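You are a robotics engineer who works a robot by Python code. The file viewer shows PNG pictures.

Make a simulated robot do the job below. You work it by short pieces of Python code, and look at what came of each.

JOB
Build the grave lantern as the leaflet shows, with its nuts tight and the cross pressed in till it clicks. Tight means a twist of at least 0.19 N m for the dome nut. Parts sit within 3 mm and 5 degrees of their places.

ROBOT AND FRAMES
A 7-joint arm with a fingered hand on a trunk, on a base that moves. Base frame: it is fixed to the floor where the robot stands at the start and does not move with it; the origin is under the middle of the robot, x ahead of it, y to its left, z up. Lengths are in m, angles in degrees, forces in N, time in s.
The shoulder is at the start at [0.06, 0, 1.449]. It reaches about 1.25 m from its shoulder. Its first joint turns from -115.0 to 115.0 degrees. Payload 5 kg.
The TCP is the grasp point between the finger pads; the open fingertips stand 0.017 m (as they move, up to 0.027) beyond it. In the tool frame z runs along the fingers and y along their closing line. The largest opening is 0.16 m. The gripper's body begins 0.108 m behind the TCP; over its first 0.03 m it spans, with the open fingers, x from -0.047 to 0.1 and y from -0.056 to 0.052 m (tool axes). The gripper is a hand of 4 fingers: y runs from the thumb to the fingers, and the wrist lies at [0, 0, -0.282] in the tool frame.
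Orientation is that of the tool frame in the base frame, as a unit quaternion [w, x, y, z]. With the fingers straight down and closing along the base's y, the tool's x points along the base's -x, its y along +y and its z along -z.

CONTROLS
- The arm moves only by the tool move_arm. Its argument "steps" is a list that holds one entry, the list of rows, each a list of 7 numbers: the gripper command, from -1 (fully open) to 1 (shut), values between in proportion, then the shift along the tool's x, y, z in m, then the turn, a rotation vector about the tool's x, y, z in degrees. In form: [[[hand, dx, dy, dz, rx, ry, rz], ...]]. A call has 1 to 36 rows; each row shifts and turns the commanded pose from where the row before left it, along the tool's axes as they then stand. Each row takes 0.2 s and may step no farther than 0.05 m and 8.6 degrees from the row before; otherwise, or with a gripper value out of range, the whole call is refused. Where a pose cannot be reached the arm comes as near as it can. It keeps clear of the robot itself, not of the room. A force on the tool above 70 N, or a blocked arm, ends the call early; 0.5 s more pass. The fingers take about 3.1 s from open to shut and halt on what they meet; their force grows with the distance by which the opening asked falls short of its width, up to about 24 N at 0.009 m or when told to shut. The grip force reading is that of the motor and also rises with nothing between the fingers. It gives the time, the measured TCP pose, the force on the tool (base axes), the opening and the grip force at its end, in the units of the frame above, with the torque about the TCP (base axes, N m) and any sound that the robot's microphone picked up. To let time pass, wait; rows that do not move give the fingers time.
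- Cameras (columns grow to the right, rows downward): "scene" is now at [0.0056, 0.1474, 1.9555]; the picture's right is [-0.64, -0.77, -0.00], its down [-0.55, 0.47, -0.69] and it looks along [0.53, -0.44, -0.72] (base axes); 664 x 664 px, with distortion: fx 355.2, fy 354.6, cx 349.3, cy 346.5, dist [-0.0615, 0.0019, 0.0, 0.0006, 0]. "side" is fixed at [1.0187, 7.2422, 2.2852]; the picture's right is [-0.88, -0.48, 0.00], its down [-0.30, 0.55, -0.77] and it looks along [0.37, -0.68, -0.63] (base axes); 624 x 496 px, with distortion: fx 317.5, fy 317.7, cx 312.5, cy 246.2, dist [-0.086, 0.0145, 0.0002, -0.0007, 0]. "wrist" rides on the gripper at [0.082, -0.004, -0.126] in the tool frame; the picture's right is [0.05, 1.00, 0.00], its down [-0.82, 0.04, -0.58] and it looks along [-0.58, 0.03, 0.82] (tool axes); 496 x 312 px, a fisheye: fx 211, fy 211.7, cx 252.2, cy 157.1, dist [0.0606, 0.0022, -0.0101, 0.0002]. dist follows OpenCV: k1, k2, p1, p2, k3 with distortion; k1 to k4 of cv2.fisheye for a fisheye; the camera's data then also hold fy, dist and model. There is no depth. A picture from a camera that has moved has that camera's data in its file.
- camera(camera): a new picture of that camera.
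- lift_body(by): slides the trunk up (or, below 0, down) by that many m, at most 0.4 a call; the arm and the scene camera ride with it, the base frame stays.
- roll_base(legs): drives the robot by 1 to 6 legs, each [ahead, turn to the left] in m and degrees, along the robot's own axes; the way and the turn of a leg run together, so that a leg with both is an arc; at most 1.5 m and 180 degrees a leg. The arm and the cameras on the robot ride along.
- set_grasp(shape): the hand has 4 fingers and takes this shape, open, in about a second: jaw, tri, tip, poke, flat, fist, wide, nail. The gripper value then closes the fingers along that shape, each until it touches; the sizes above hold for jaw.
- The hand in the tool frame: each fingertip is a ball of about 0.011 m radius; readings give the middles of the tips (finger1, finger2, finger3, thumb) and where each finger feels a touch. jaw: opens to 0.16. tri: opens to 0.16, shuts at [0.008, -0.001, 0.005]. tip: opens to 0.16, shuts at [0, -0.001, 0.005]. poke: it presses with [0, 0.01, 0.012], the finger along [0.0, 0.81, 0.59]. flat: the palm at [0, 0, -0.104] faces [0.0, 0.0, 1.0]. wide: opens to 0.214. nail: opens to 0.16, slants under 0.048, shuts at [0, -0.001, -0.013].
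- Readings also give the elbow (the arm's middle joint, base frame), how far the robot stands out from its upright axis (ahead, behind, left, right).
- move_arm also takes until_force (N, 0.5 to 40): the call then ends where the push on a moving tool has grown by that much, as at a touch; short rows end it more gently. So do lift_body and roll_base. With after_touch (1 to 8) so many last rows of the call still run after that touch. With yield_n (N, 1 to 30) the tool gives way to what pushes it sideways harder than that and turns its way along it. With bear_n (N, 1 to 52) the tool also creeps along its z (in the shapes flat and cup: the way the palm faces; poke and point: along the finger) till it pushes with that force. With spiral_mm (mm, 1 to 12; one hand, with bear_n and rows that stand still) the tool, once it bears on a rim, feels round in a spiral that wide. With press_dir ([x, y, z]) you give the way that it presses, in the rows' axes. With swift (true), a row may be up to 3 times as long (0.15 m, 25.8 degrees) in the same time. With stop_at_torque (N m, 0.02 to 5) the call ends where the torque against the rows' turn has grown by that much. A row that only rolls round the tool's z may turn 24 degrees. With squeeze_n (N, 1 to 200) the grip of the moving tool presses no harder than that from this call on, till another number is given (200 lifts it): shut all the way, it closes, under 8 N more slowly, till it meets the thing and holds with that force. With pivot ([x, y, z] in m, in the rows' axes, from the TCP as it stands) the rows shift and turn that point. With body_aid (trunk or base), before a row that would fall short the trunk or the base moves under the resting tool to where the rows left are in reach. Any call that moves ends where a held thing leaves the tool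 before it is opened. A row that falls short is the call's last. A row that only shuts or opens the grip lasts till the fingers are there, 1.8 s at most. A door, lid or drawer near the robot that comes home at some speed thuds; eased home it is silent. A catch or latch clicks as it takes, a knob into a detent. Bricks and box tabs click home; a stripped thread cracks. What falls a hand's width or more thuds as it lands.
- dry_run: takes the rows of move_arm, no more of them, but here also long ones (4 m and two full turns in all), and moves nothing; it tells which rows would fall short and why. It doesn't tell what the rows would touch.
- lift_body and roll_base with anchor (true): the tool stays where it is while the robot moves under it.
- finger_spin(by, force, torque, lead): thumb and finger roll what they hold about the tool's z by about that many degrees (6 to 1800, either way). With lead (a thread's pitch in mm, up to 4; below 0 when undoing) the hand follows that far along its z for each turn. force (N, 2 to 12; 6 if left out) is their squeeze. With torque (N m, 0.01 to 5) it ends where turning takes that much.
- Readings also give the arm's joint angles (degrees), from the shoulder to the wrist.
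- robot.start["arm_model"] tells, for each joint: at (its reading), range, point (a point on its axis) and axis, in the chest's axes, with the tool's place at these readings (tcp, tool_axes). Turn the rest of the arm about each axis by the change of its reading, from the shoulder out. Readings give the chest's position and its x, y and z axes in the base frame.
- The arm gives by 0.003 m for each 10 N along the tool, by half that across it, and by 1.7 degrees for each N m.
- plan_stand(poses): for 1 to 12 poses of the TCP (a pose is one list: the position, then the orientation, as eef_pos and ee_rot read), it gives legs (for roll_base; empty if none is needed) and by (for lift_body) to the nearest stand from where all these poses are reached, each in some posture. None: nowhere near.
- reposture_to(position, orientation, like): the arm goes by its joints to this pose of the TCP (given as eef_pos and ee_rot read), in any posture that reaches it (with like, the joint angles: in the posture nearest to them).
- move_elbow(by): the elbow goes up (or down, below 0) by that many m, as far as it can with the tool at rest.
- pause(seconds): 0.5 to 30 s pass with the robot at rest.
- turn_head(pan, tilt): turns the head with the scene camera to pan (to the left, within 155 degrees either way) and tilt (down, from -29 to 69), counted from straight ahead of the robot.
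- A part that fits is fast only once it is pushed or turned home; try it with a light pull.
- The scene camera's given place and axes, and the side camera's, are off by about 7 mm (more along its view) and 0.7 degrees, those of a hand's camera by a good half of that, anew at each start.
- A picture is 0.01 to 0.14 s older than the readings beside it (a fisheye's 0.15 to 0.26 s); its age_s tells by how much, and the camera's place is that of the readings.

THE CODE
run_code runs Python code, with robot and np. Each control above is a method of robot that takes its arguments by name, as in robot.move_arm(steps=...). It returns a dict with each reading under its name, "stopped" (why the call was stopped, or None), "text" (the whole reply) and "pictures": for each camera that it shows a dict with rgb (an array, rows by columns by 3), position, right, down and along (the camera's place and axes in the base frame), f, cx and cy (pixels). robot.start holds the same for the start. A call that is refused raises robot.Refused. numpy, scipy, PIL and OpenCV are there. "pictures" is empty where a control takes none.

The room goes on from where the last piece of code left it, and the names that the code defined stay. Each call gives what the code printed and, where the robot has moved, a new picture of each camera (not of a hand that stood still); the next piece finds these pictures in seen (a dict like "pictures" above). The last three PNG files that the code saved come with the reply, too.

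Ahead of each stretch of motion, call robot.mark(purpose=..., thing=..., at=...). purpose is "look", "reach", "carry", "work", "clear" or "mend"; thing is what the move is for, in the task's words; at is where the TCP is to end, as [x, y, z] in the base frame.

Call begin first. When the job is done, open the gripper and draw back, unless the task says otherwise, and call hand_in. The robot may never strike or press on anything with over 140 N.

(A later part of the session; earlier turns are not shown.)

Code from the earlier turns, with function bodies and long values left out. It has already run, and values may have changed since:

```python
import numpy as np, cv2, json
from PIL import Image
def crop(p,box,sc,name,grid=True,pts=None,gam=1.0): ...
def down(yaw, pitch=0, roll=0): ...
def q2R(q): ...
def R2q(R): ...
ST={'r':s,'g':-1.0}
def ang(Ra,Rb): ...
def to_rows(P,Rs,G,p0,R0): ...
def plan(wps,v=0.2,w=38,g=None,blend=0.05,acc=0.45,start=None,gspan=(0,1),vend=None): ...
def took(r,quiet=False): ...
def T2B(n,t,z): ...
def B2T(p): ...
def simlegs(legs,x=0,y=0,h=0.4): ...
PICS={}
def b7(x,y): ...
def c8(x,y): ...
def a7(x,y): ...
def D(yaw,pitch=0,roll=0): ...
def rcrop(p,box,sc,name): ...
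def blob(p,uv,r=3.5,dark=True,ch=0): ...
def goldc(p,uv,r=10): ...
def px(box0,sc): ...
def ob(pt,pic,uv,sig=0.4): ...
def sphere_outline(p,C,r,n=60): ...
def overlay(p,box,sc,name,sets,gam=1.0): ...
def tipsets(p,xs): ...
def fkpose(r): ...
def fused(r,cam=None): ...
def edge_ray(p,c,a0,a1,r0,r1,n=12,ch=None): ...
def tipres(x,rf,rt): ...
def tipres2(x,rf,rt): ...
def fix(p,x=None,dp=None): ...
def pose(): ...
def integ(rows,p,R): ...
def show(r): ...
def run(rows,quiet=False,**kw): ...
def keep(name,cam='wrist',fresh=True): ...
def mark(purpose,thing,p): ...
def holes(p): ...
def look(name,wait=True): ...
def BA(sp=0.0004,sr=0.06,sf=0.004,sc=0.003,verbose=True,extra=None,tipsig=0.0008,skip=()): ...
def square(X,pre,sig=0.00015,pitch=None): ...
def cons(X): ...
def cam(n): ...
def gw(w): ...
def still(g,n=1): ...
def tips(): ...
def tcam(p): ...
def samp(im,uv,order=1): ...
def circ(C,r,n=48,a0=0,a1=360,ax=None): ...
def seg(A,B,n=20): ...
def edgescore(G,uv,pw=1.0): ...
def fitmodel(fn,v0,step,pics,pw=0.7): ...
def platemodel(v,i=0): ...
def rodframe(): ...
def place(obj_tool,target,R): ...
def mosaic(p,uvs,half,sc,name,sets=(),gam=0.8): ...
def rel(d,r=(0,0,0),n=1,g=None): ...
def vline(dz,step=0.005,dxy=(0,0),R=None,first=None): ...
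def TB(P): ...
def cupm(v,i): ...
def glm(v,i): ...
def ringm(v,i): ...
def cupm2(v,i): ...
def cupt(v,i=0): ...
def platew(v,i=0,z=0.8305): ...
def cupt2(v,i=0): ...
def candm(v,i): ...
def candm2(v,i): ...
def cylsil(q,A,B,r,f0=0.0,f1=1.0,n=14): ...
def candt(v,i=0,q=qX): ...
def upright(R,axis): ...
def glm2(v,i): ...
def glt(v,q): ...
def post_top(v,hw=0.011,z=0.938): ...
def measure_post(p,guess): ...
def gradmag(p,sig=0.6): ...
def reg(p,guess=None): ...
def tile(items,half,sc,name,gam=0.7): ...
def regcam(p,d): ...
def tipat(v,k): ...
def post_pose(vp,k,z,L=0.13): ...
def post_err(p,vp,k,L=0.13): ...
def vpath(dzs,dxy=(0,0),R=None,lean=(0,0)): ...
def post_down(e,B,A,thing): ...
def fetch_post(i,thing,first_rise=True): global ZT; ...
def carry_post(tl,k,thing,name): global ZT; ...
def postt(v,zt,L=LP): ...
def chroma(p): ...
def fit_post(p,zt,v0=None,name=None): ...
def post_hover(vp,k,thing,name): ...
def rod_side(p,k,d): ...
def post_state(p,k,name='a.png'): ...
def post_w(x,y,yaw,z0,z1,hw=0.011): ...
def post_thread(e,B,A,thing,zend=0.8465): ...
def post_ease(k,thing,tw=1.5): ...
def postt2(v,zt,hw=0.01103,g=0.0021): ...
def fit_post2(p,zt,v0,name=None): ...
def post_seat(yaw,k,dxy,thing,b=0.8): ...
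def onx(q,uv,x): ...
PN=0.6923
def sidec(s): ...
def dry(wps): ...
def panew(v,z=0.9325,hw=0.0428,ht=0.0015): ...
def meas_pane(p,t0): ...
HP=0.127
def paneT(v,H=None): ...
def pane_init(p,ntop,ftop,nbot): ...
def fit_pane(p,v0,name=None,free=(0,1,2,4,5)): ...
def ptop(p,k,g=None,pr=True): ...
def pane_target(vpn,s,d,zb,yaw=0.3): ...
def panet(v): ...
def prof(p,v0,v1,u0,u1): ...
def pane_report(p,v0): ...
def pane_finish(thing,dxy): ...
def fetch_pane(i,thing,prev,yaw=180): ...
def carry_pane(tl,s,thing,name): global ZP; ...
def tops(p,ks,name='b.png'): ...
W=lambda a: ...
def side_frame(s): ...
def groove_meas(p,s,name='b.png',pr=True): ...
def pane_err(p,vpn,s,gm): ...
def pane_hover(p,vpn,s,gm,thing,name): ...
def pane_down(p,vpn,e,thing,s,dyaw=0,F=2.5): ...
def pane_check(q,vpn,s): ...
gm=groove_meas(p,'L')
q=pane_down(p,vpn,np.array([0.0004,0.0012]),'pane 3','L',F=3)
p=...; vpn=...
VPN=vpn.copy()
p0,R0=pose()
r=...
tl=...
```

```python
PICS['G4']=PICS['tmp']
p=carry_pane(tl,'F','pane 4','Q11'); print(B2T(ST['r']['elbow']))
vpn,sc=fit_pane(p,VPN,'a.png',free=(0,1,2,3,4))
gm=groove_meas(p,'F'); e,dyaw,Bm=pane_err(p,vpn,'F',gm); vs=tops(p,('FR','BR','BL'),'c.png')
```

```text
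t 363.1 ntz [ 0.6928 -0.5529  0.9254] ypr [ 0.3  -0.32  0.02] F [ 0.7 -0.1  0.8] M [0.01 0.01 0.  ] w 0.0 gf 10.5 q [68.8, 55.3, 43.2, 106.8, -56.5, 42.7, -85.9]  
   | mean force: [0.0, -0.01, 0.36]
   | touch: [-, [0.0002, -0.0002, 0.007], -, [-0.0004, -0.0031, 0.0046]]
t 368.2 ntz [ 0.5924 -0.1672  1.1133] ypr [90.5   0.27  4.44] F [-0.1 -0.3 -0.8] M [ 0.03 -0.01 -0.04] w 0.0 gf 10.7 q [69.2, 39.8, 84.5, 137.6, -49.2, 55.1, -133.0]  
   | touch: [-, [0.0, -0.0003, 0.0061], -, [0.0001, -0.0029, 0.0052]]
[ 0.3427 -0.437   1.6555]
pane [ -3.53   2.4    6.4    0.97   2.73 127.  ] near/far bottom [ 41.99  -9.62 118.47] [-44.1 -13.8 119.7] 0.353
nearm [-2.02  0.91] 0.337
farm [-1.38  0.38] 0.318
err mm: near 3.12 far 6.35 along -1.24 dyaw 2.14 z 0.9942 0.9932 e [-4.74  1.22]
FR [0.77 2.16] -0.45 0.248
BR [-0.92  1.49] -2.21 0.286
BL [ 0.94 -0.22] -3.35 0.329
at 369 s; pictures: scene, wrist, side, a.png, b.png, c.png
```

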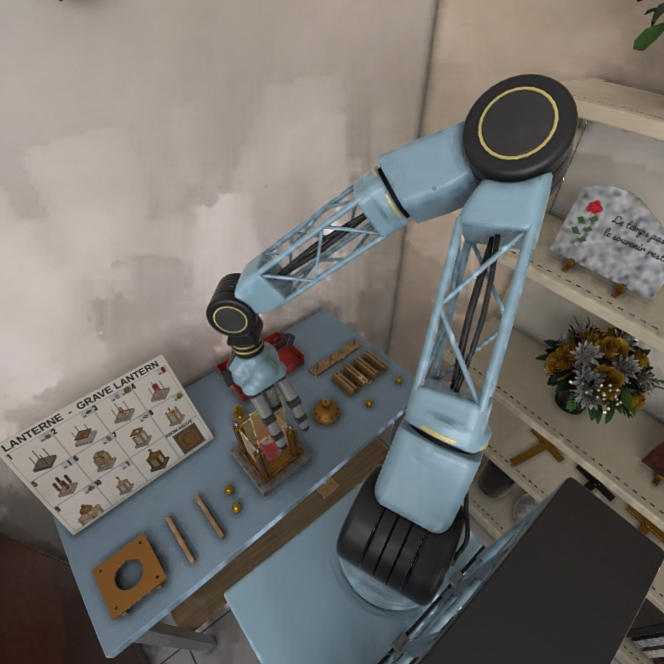

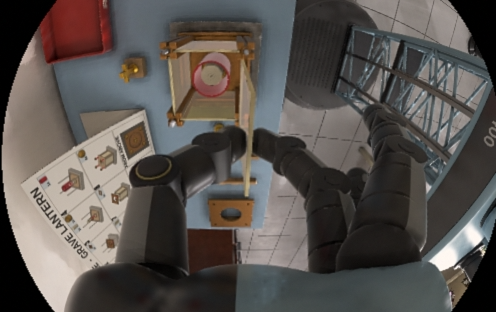

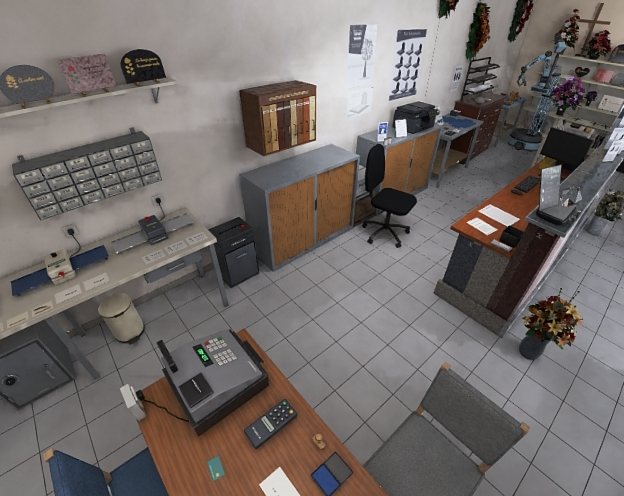

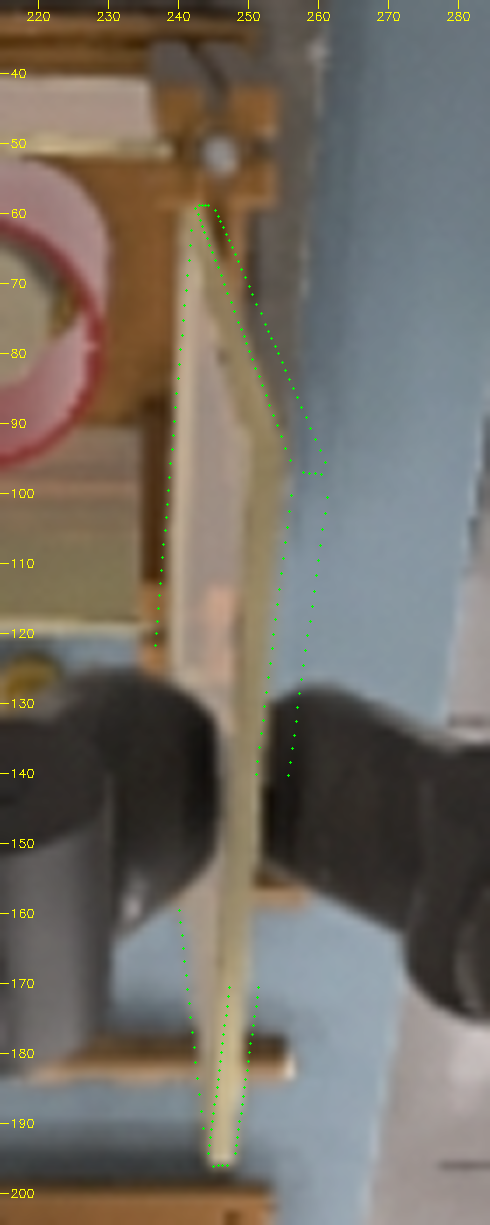

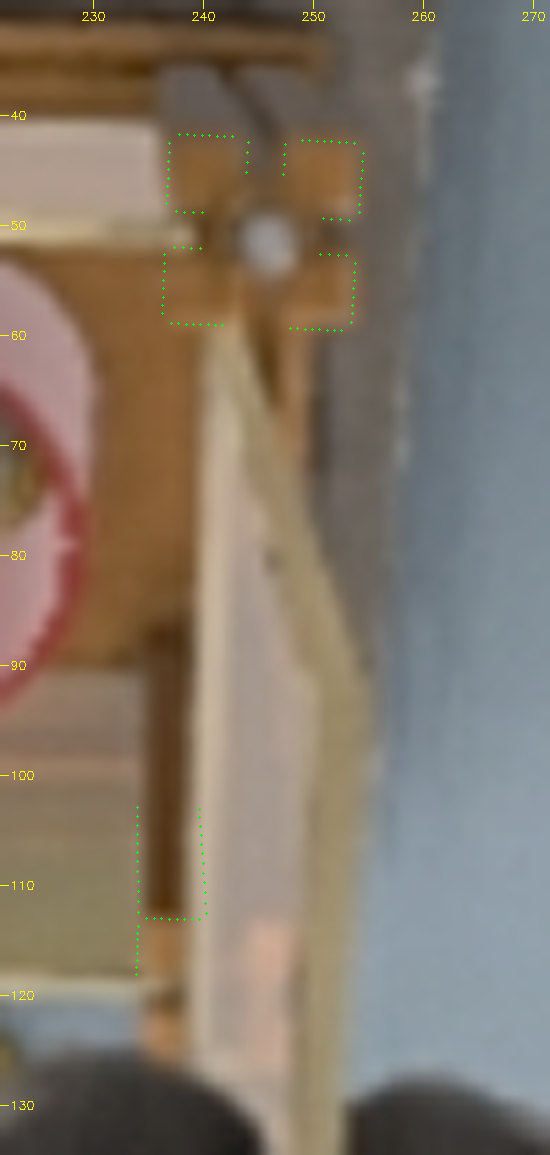

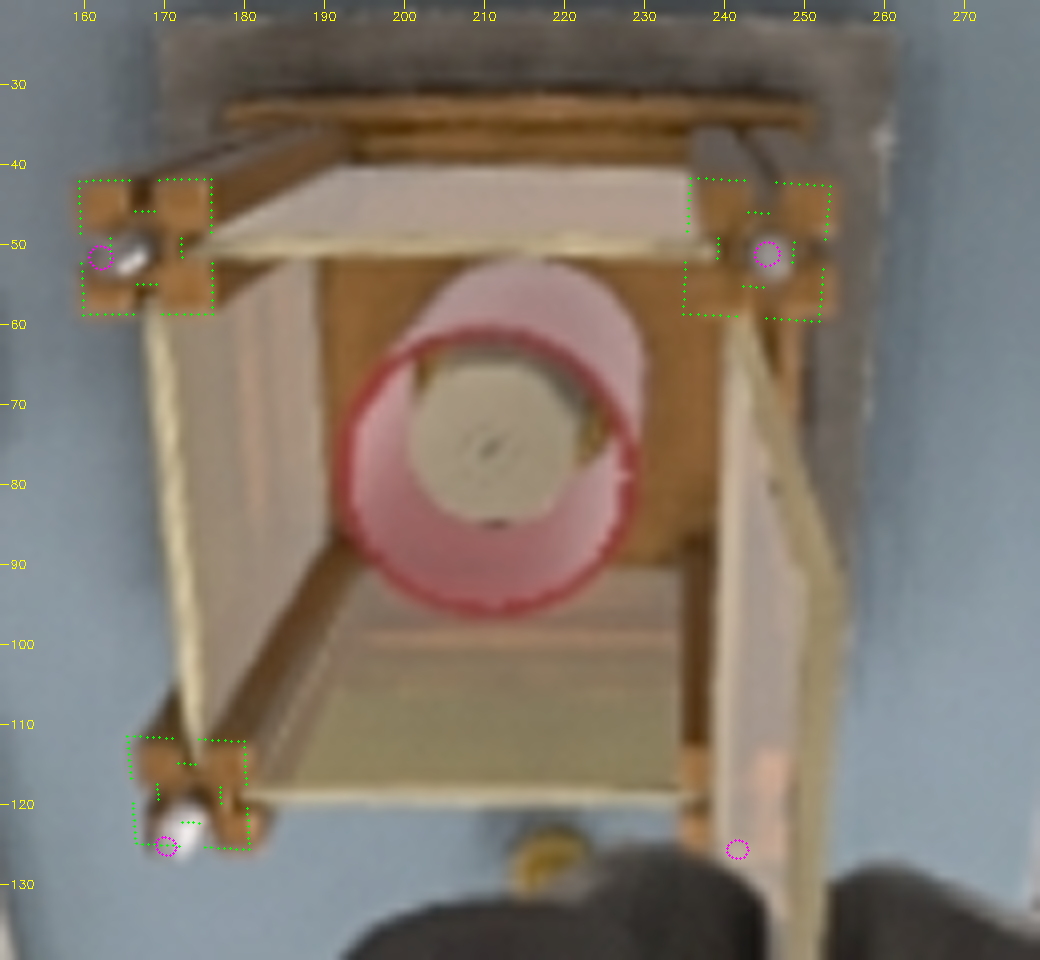

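```python
PICS['F1']=p
v0=np.array([-0.0012,0.0005,np.radians(5.1),0.002,0.003,HP]); vpn,sc=fit_pane(p,v0,'t3.png',free=(0,1,2,3,4))
gm=groove_meas(p,'F',None,close=True); e,dyaw,Bm=pane_err(p,vpn,'F',gm)
if sc>0.42:
    gm[0][0]-=0.0003; gm[1][0]-=0.0003
    p,vpn,g2,e,dy=pane_hover(p,vpn,'F',gm,'pane 4','Q12')
```

```text
pane [ -3.57   0.58   5.4    0.96  -0.   127.  ] near/far bottom [ 41.65 -11.35 118.59] [-44.54 -11.41 120.04] 0.428
nearm [-2.02  0.91] 0.337
farm [-1.36  1.83] 0.34
err mm: near 4.83 far 5.39 along -0.85 dyaw 0.37 z 0.9939 0.993 e [-5.12  0.82]
t 370.5 ntz [ 0.5896 -0.1671  1.0856] ypr [90.55  0.85  5.39] F [-0.1 -0.3 -0.4] M [0.   0.03 0.02] w 0.0 gf 10.8 q [65.7, 41.5, 79.5, 138.2, -52.0, 53.2, -131.3]  
   | touch: [-, [0.0002, -0.0001, 0.0054], -, [-0.0001, -0.0031, 0.005]]
pane [ -4.1    0.63   5.74   2.31   0.05 127.  ] near/far bottom [ 44.08 -11.94 117.43] [-42.05 -12.19 120.89] 0.417
nearm [-1.73  0.69] 0.372
farm [-0.97  1.41] 0.33
err mm: near 0.39 far 0.7 along -2.6 dyaw 0.2 z 0.9666 0.9642 e [-0.56  2.59]
at 371 s; pictures: scene, wrist, side, a.png, b.png, c.png
```

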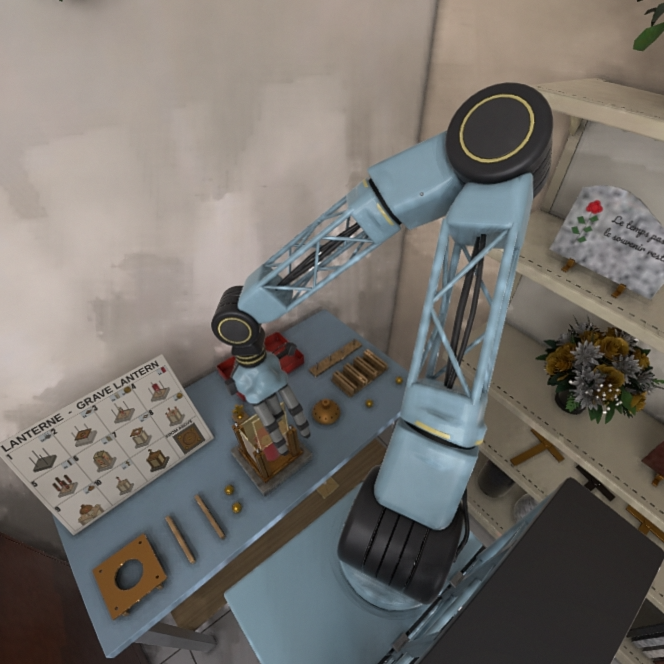

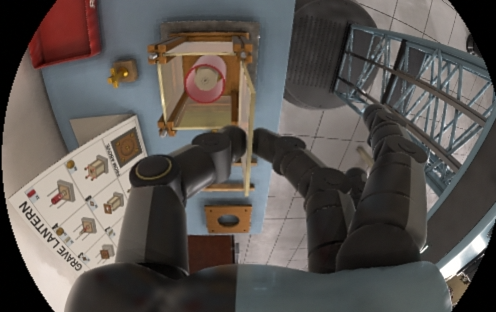

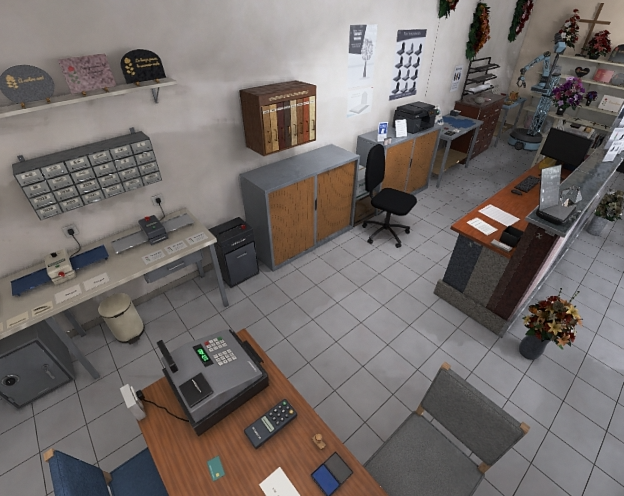

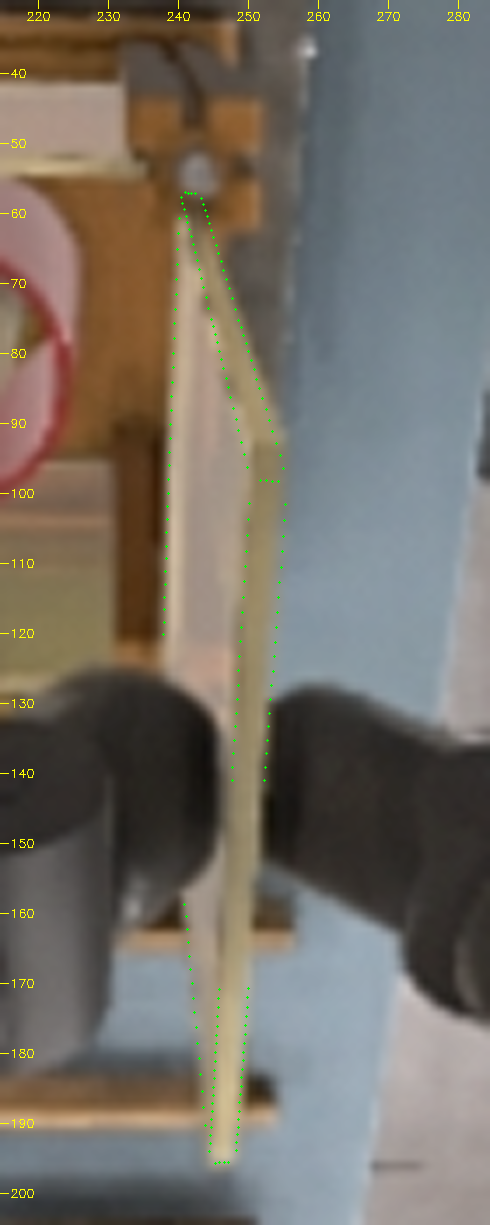

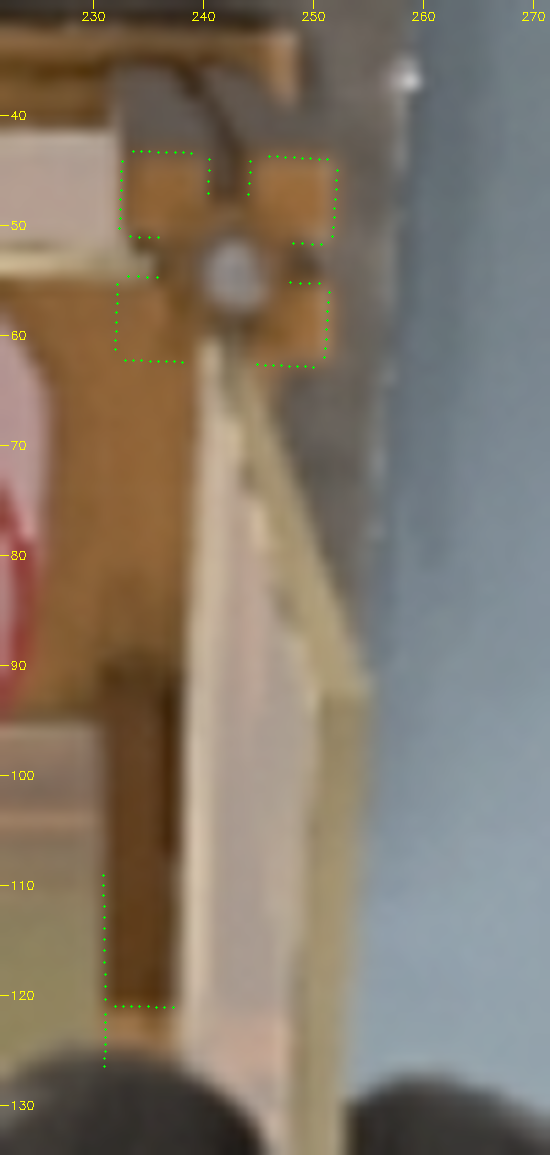

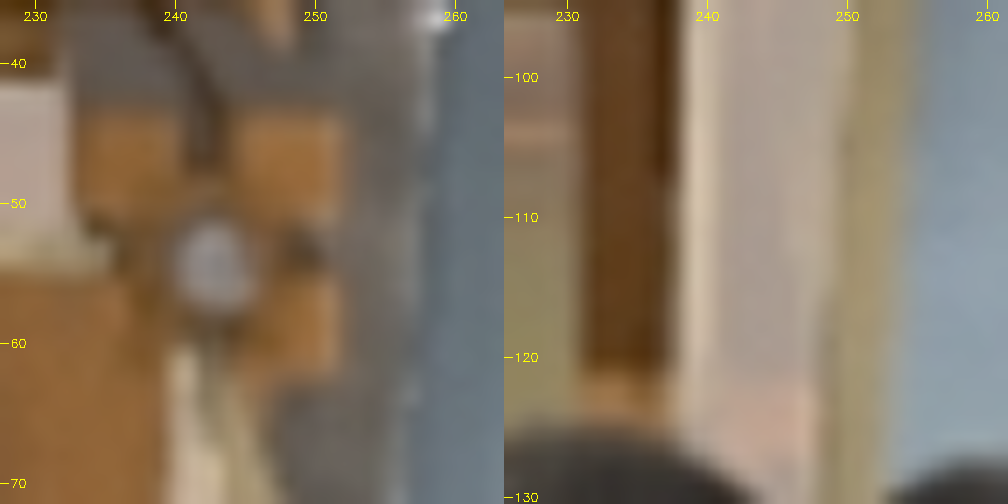

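```python
v0=np.array([-0.0014,0.0006,np.radians(5.6),np.radians(-0.2),0.001,HP]); vpn,sc=fit_pane(p,v0,'a.png',free=(1,2,4)); e,dy,Bm=pane_err(p,vpn,'F',g2)
prof(p,59,61,230,255); prof(p,114,119,227,245)
print(p['rgb'][54:66,240:242].mean(1).round(0))
```

```text
pane [ -1.4    0.59   5.77  -0.2   -0.11 127.  ] near/far bottom [ 41.25 -12.26 119.4 ] [-44.95 -12.08 119.11] 0.41
err mm: near 0.51 far 0.75 along 0.27 dyaw 0.16 z 0.9646 0.966 e [-0.63 -0.28]
v 59 61 u [230 231 232 233 234 235 236 237 238 239 240 241 242 243 244 245 246 247 248 249 250 251 252 253 254 255]
  L   [ 80  80  79  80  81  81  76  68  66  72  84  85  67  66  58  64  68  72  79  87  92 102  85  77  76  78]
  R-B [84 83 81 81 83 82 80 76 73 68 59 48 40 40 48 60 71 77 82 85 84 71 46 25 17 12]
v 114 119 u [227 228 229 230 231 232 233 234 235 236 237 238 239 240 241 242 243 244 245]
  L   [103 103 104  98  70  45  44  44  42  41  57 106 166 164 143 137 138 139 139]
  R-B [48 48 47 47 50 54 58 57 56 51 46 44 45 44 37 31 28 27 28]
[[105.  92.  81.]
 [107.  90.  79.]
 [106.  87.  70.]
 [ 98.  74.  52.]
 [ 90.  62.  36.]
 [ 90.  64.  36.]
 [104.  79.  52.]
 [136. 113.  82.]
 [156. 132. 101.]
 [158. 133. 102.]
 [150. 125.  96.]
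 [154. 128. 102.]]
at 371 s; pictures: a.png
```

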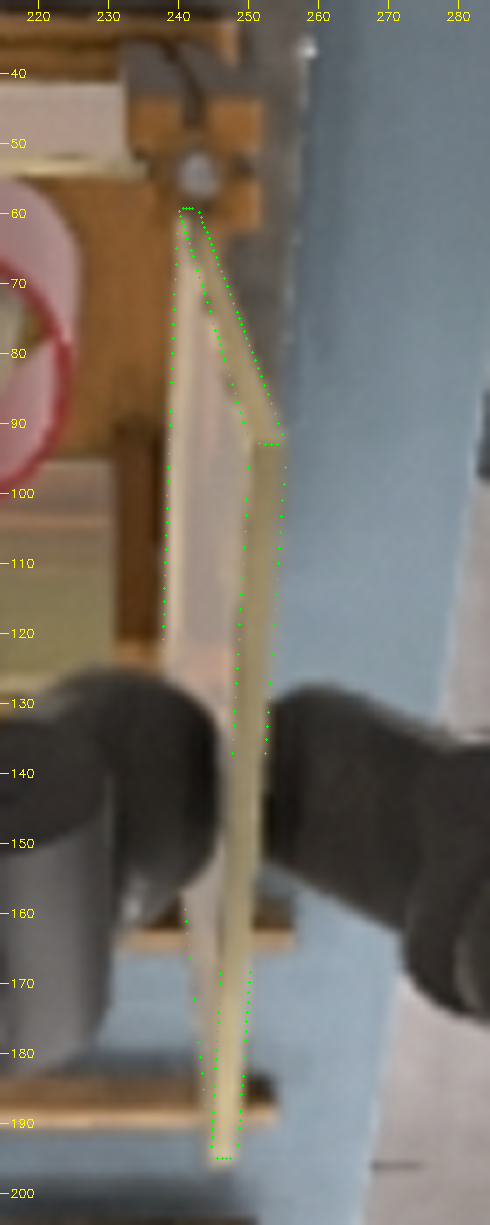

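```python
q=pane_down(p,vpn,np.array([-0.0003,0.0]),'pane 4','F',F=3)
if q['tp'][2]>1.05: p=q; vpn=pane_check(p,vpn,'F')
else: crop(q,(150,0,350,280),4,'a.png',gam=0.8)
```

```text
t 372.6 ntz [ 0.5906 -0.1671  1.082 ] ypr [90.51  0.65  5.36] F [-0.8 -0.2  0.5] M [0.03 0.02 0.01] w 0.0 gf 11.1 q [65.2, 41.6, 78.9, 138.2, -52.4, 52.9, -131.0] STOP stopped in row 6: the force on the tool changed by as much as was asked; the commanded pose now lies on the row's line, as far along as the tool got
   | touch: [-, [0.0008, -0.0011, 0.0062], -, [0.0001, -0.0028, 0.0051]]
   | stopped in row 6: the force on the tool changed by as much as was asked; the commanded pose now lies on the row's line, as far along as the tool got
t 373.1 ntz [ 0.5891 -0.1676  1.0826] ypr [90.47  0.67  5.34] F [-0.8  1.1  0.8] M [-0.03 -0.04  0.01] w 0.0 gf 10.9 q [65.4, 41.5, 79.0, 138.3, -52.4, 52.8, -131.1]  
   | mean force: [0.45, 0.65, 0.8]
   | touch: [-, [0.0, -0.0005, 0.0062], -, [-0.0001, -0.0039, 0.0051]]
pane top z 1.0896881533121545
pane [ -2.3    0.57   5.55   0.87   0.24 127.  ] near/far bottom [ 42.75 -11.51 118.64] [-43.44 -11.94 119.93] 0.391
nearm [-1.41  0.98] 0.337
farm [-0.82  1.67] 0.313
err mm: near -0.21 far 0.54 along -1.33 dyaw 0.5 z 0.9629 0.9626 e [-0.17  1.33]
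at 373 s; pictures: scene, wrist, side, a.png, b.png, c.png
```

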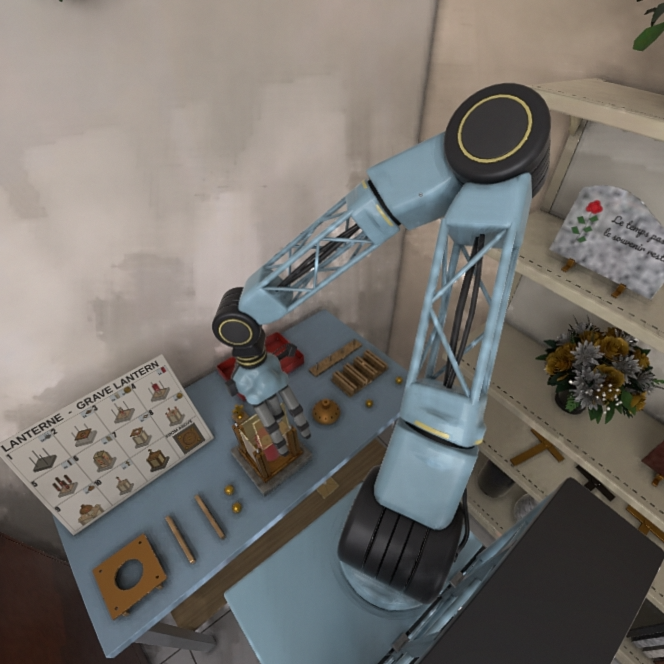

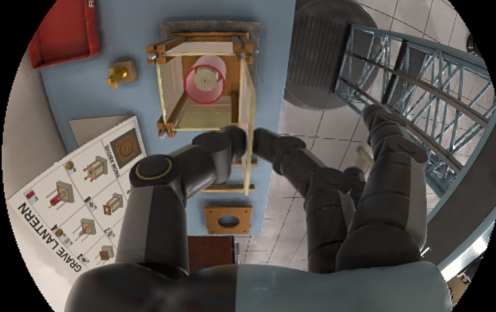

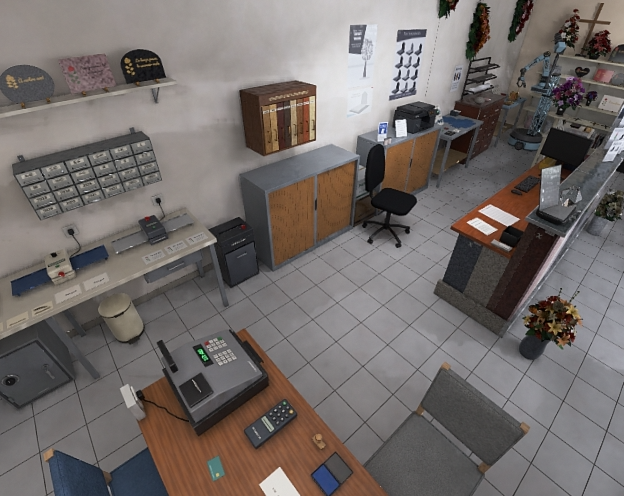

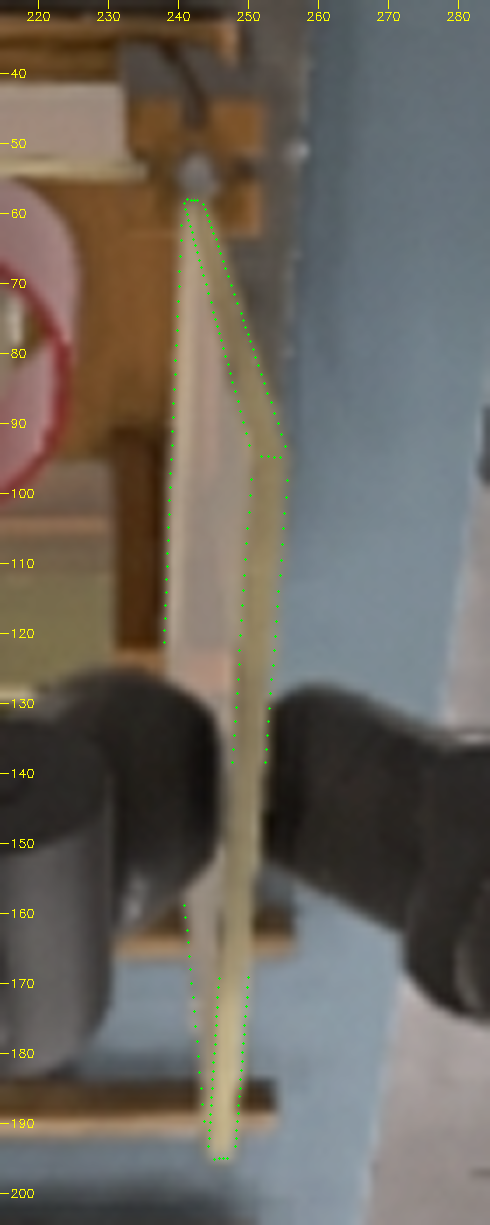

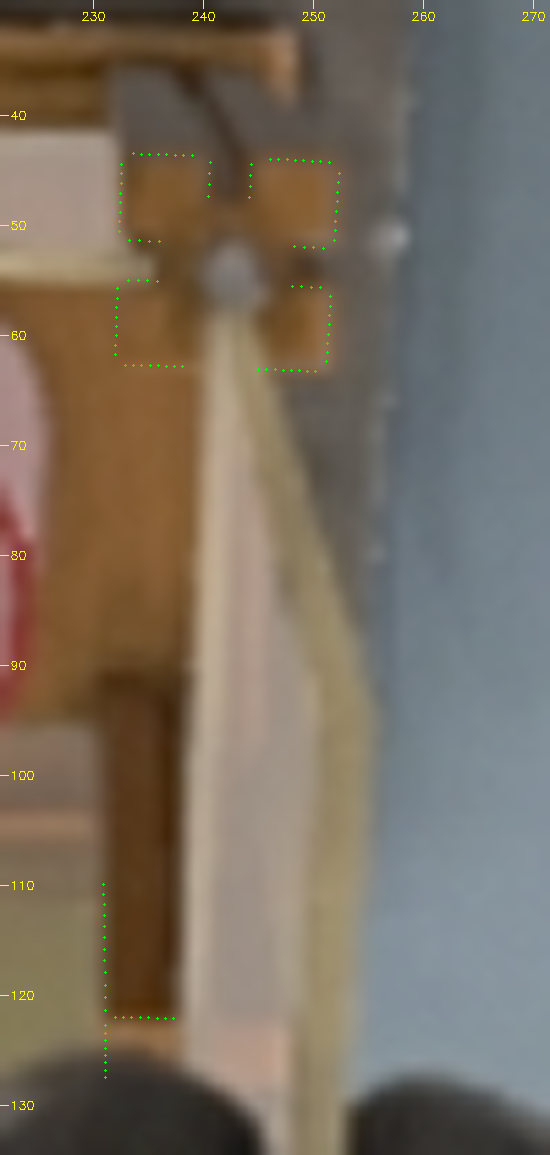

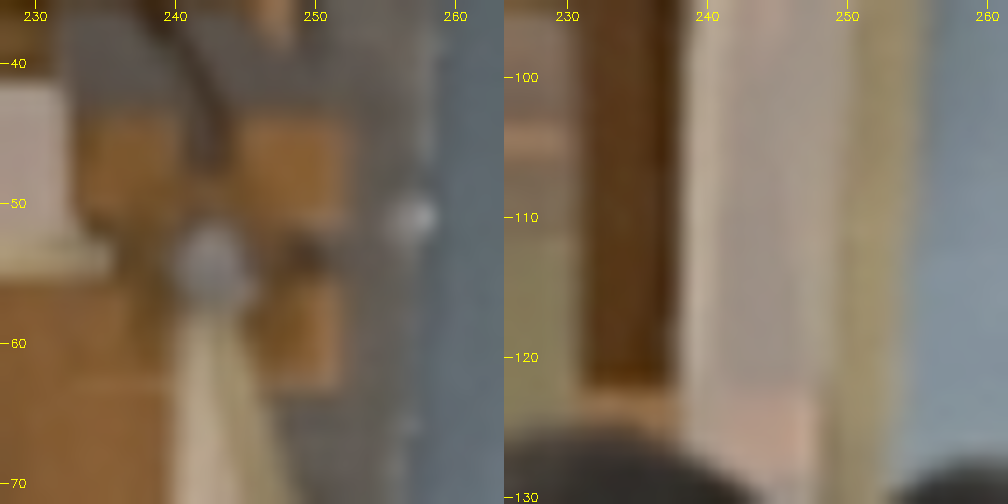

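```python
p0,R0=pose(); tgt=p0+T2B(0.0,0.0013,0.003)
mark('mend','pane 4',tgt)
run(to_rows([p0+[0,0,0.002],p0+(tgt-p0)*[.5,.5,1],tgt],[R0,R0,R0],[ST['g']]*3,p0,R0))
p=look('Q13'); vpn=pane_check(p,vpn,'F'); print(p['rgb'][54:66,240:243].mean(1).round(0).T)
```

```text
t 373.9 ntz [ 0.5895 -0.1663  1.0855] ypr [90.49  0.69  5.37] F [-0.3 -0.7 -0.4] M [ 0.   -0.01 -0.01] w 0.0 gf 11.2 q [65.5, 41.4, 79.5, 138.2, -51.9, 53.1, -131.2]  
   | touch: [-, [-0.0001, -0.0003, 0.0059], -, [-0.0001, -0.0033, 0.0048]]
pane [ -1.68   0.68   5.85  -1.03   0.05 127.  ] near/far bottom [ 39.15 -12.28 119.99] [-47.04 -12.27 118.44] 0.425
nearm [-2.02  0.16] 0.337
farm [-0.87  1.14] 0.303
err mm: near 0.2 far 0.94 along 3.46 dyaw 0.49 z 0.9642 0.9668 e [-0.55 -3.46]
[[107. 101.  85.  88.  98.  95. 106. 130. 138. 139. 139. 146.]
 [ 96.  87.  65.  62.  72.  71.  84. 108. 116. 116. 117. 124.]
 [ 85.  73.  47.  39.  45.  44.  57.  79.  87.  88.  89.  97.]]
at 374 s; pictures: scene, wrist, side, a.png, b.png, c.png
```

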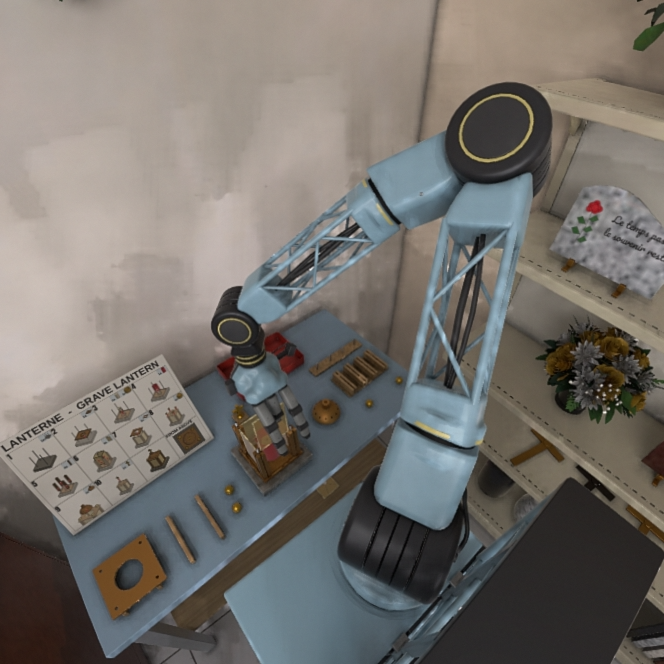

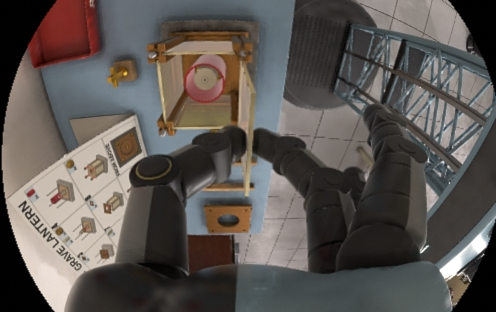

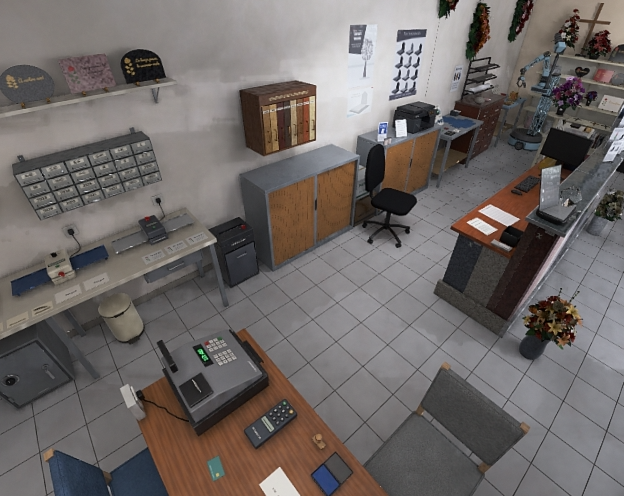

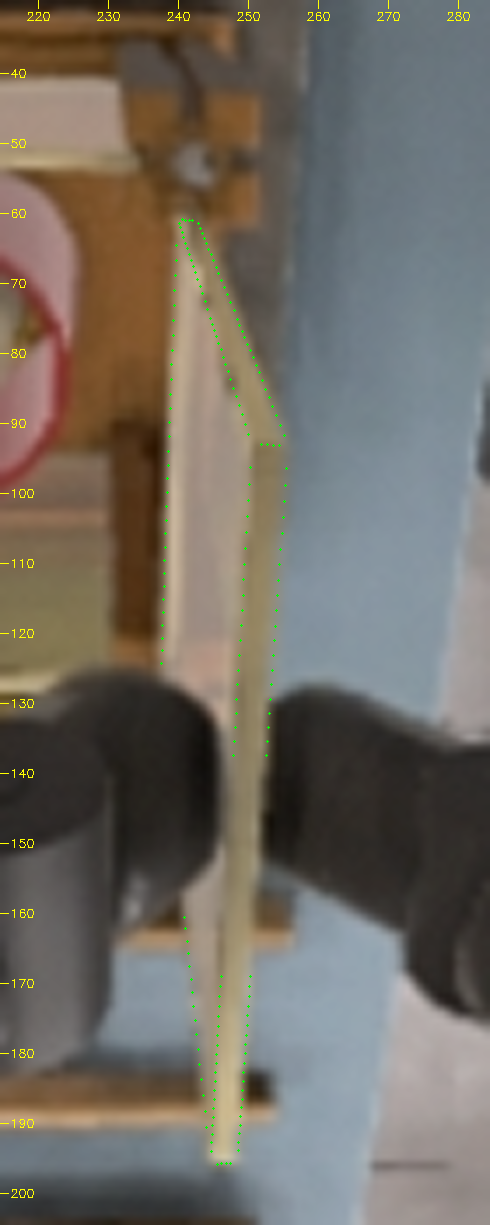

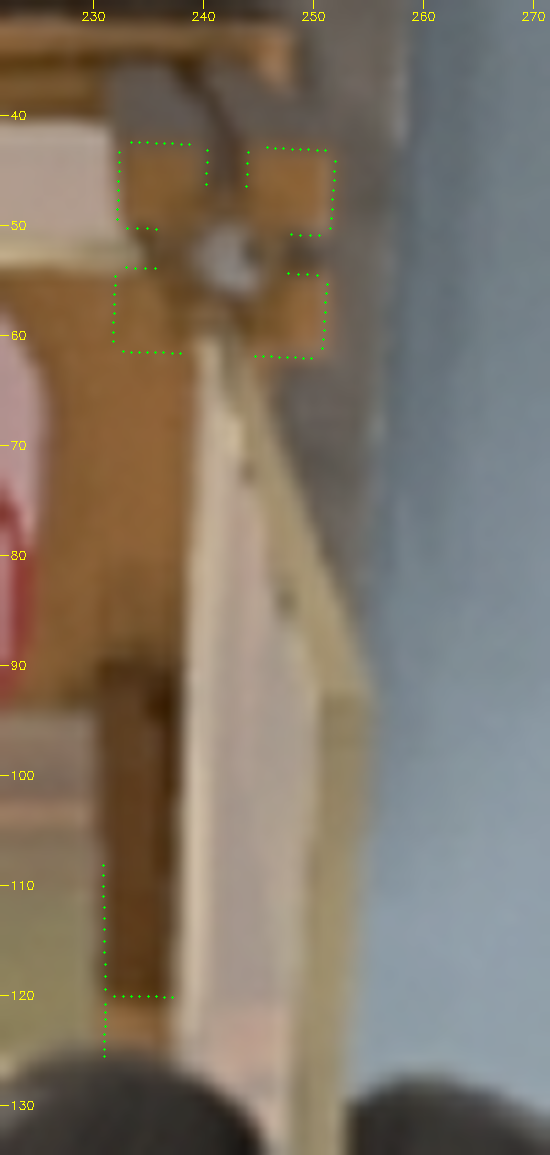

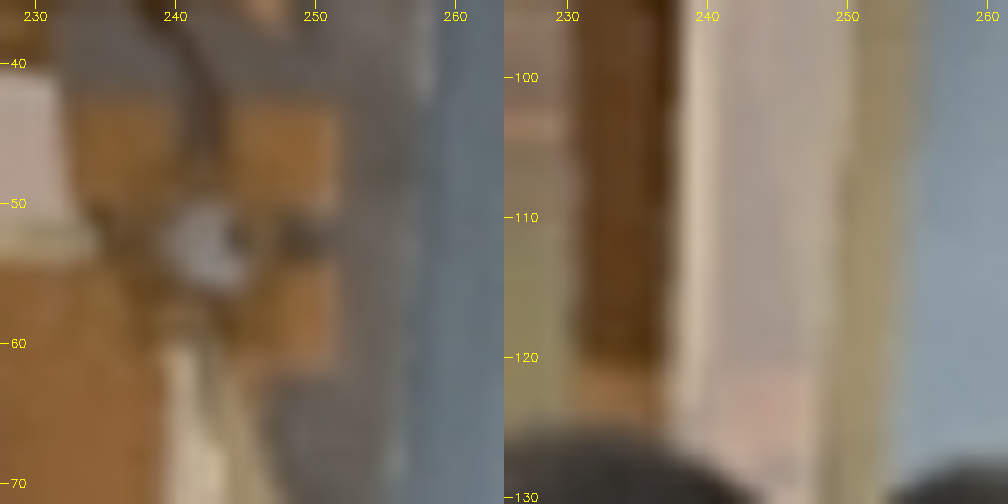

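```python
ims=[]
for nm in('F1','Q12','tmp','Q13'):
    crop(PICS[nm],(233,48,252,72),18,'t.png',gam=0.7); ims.append(np.array(Image.open('t.png')))
ims2=[]
for nm in('Q7','Q8','Q9','Q10'):
    crop(PICS[nm],(236,48,255,72),18,'t.png',gam=0.7); ims2.append(np.array(Image.open('t.png')))
Image.fromarray(np.vstack([np.hstack(ims),np.hstack(ims2)])).save('a.png')
crop(seen['scene'],(235,385,305,475),10,'b.png',gam=0.7)
```

```text
at 374 s; pictures: t.png, a.png, b.png
```

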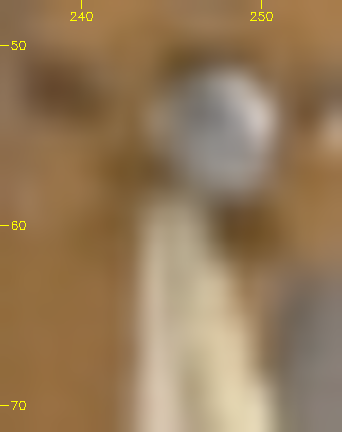

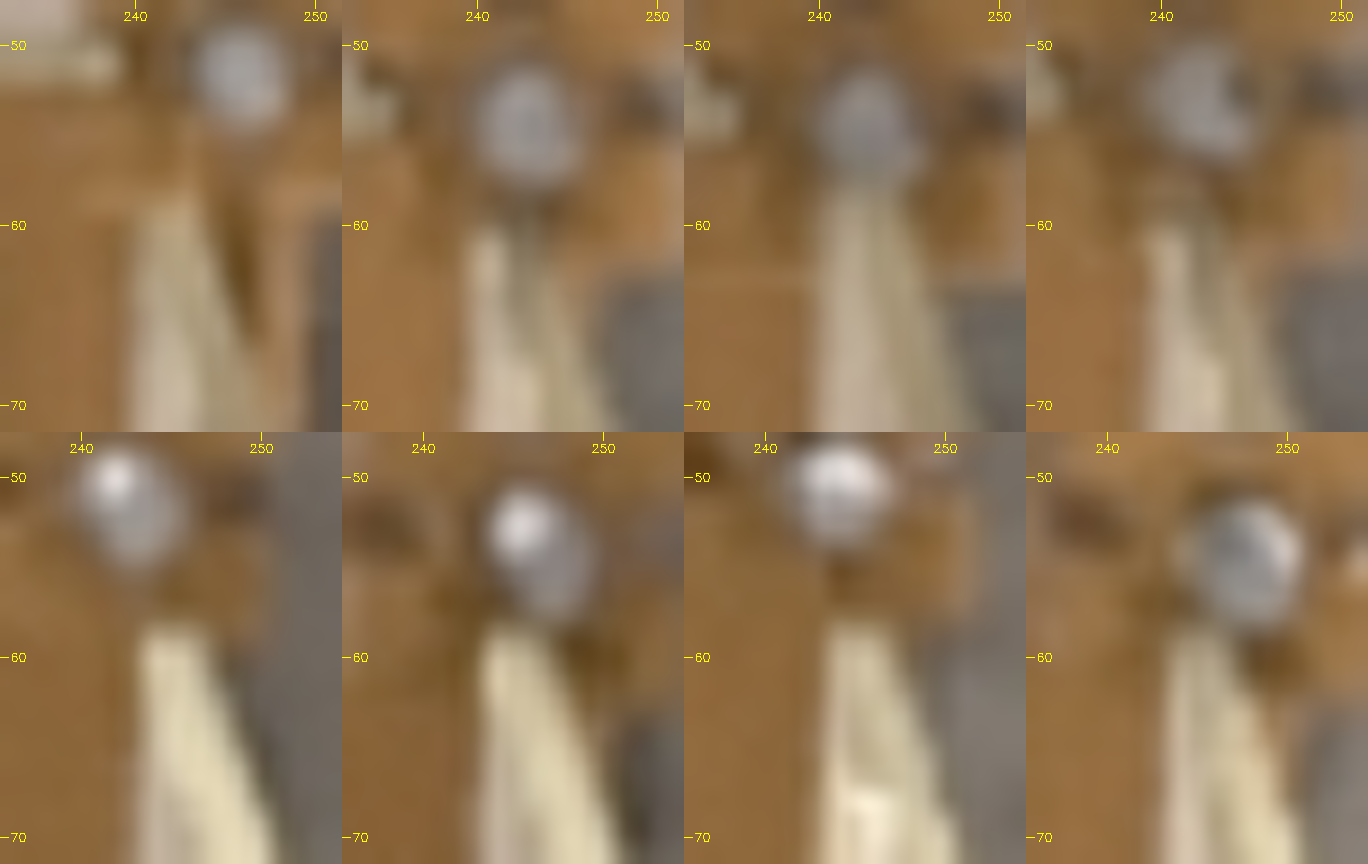

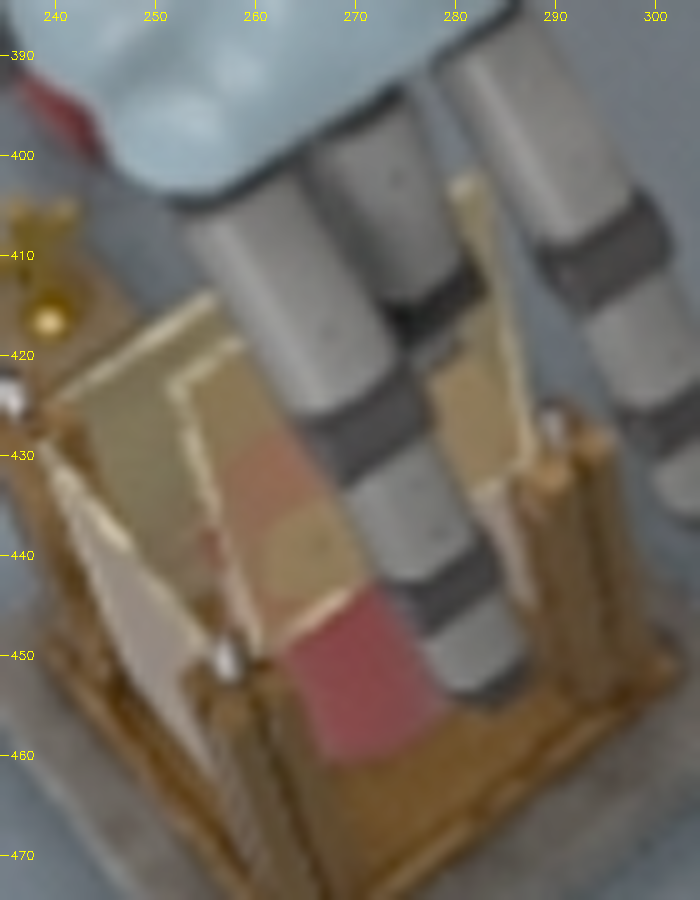

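```python
v0=np.array([-0.0016,0.0006,np.radians(5.8),np.radians(0.3),0.001,HP]); vpn,sc=fit_pane(p,v0,None,free=(1,2,4))
q=pane_down(p,vpn,np.array([-0.0001,0.0003]),'pane 4','F',F=3)
if q['tp'][2]>1.05: p=q; v_=pane_check(p,vpn,'F')
else: crop(q,(150,0,350,280),4,'a.png',gam=0.8)
```

```text
pane [ -1.6    0.63   5.85   0.3   -0.03 127.  ] near/far bottom [ 42.16 -12.31 119.01] [-44.04 -12.3  119.46] 0.397
t 382.2 ntz [ 0.5908 -0.1642  0.9528] ypr [90.55  0.69  5.39] F [-0.2 -0.4  0.9] M [-0.    0.01  0.02] w 0.0 gf 10.8 q [50.4, 50.4, 58.0, 139.2, -73.0, 43.0, -116.5] STOP stopped in row 36: the force on the tool changed by as much as was asked; the commanded pose now lies on the row's line, as far along as the tool got
   | touch: [-, [0.0001, 0.0005, 0.0063], -, [0.0005, -0.0024, 0.005]]
   | stopped in row 36: the force on the tool changed by as much as was asked; the commanded pose now lies on the row's line, as far along as the tool got
t 382.8 ntz [ 0.5908 -0.164   0.9526] ypr [90.53  0.67  5.39] F [-0.4 -0.8 -0.1] M [ 0.    0.   -0.01] w 0.0 gf 11.2 q [50.4, 50.4, 58.0, 139.2, -73.0, 43.0, -116.5]  
   | mean force: [-0.18, 0.09, 0.4]
   | touch: [-, [-0.0007, -0.0003, 0.0056], -, [-0.0002, -0.0037, 0.0049]]
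pane top z 0.9597225091915697
at 383 s; pictures: scene, wrist, side, a.png
```

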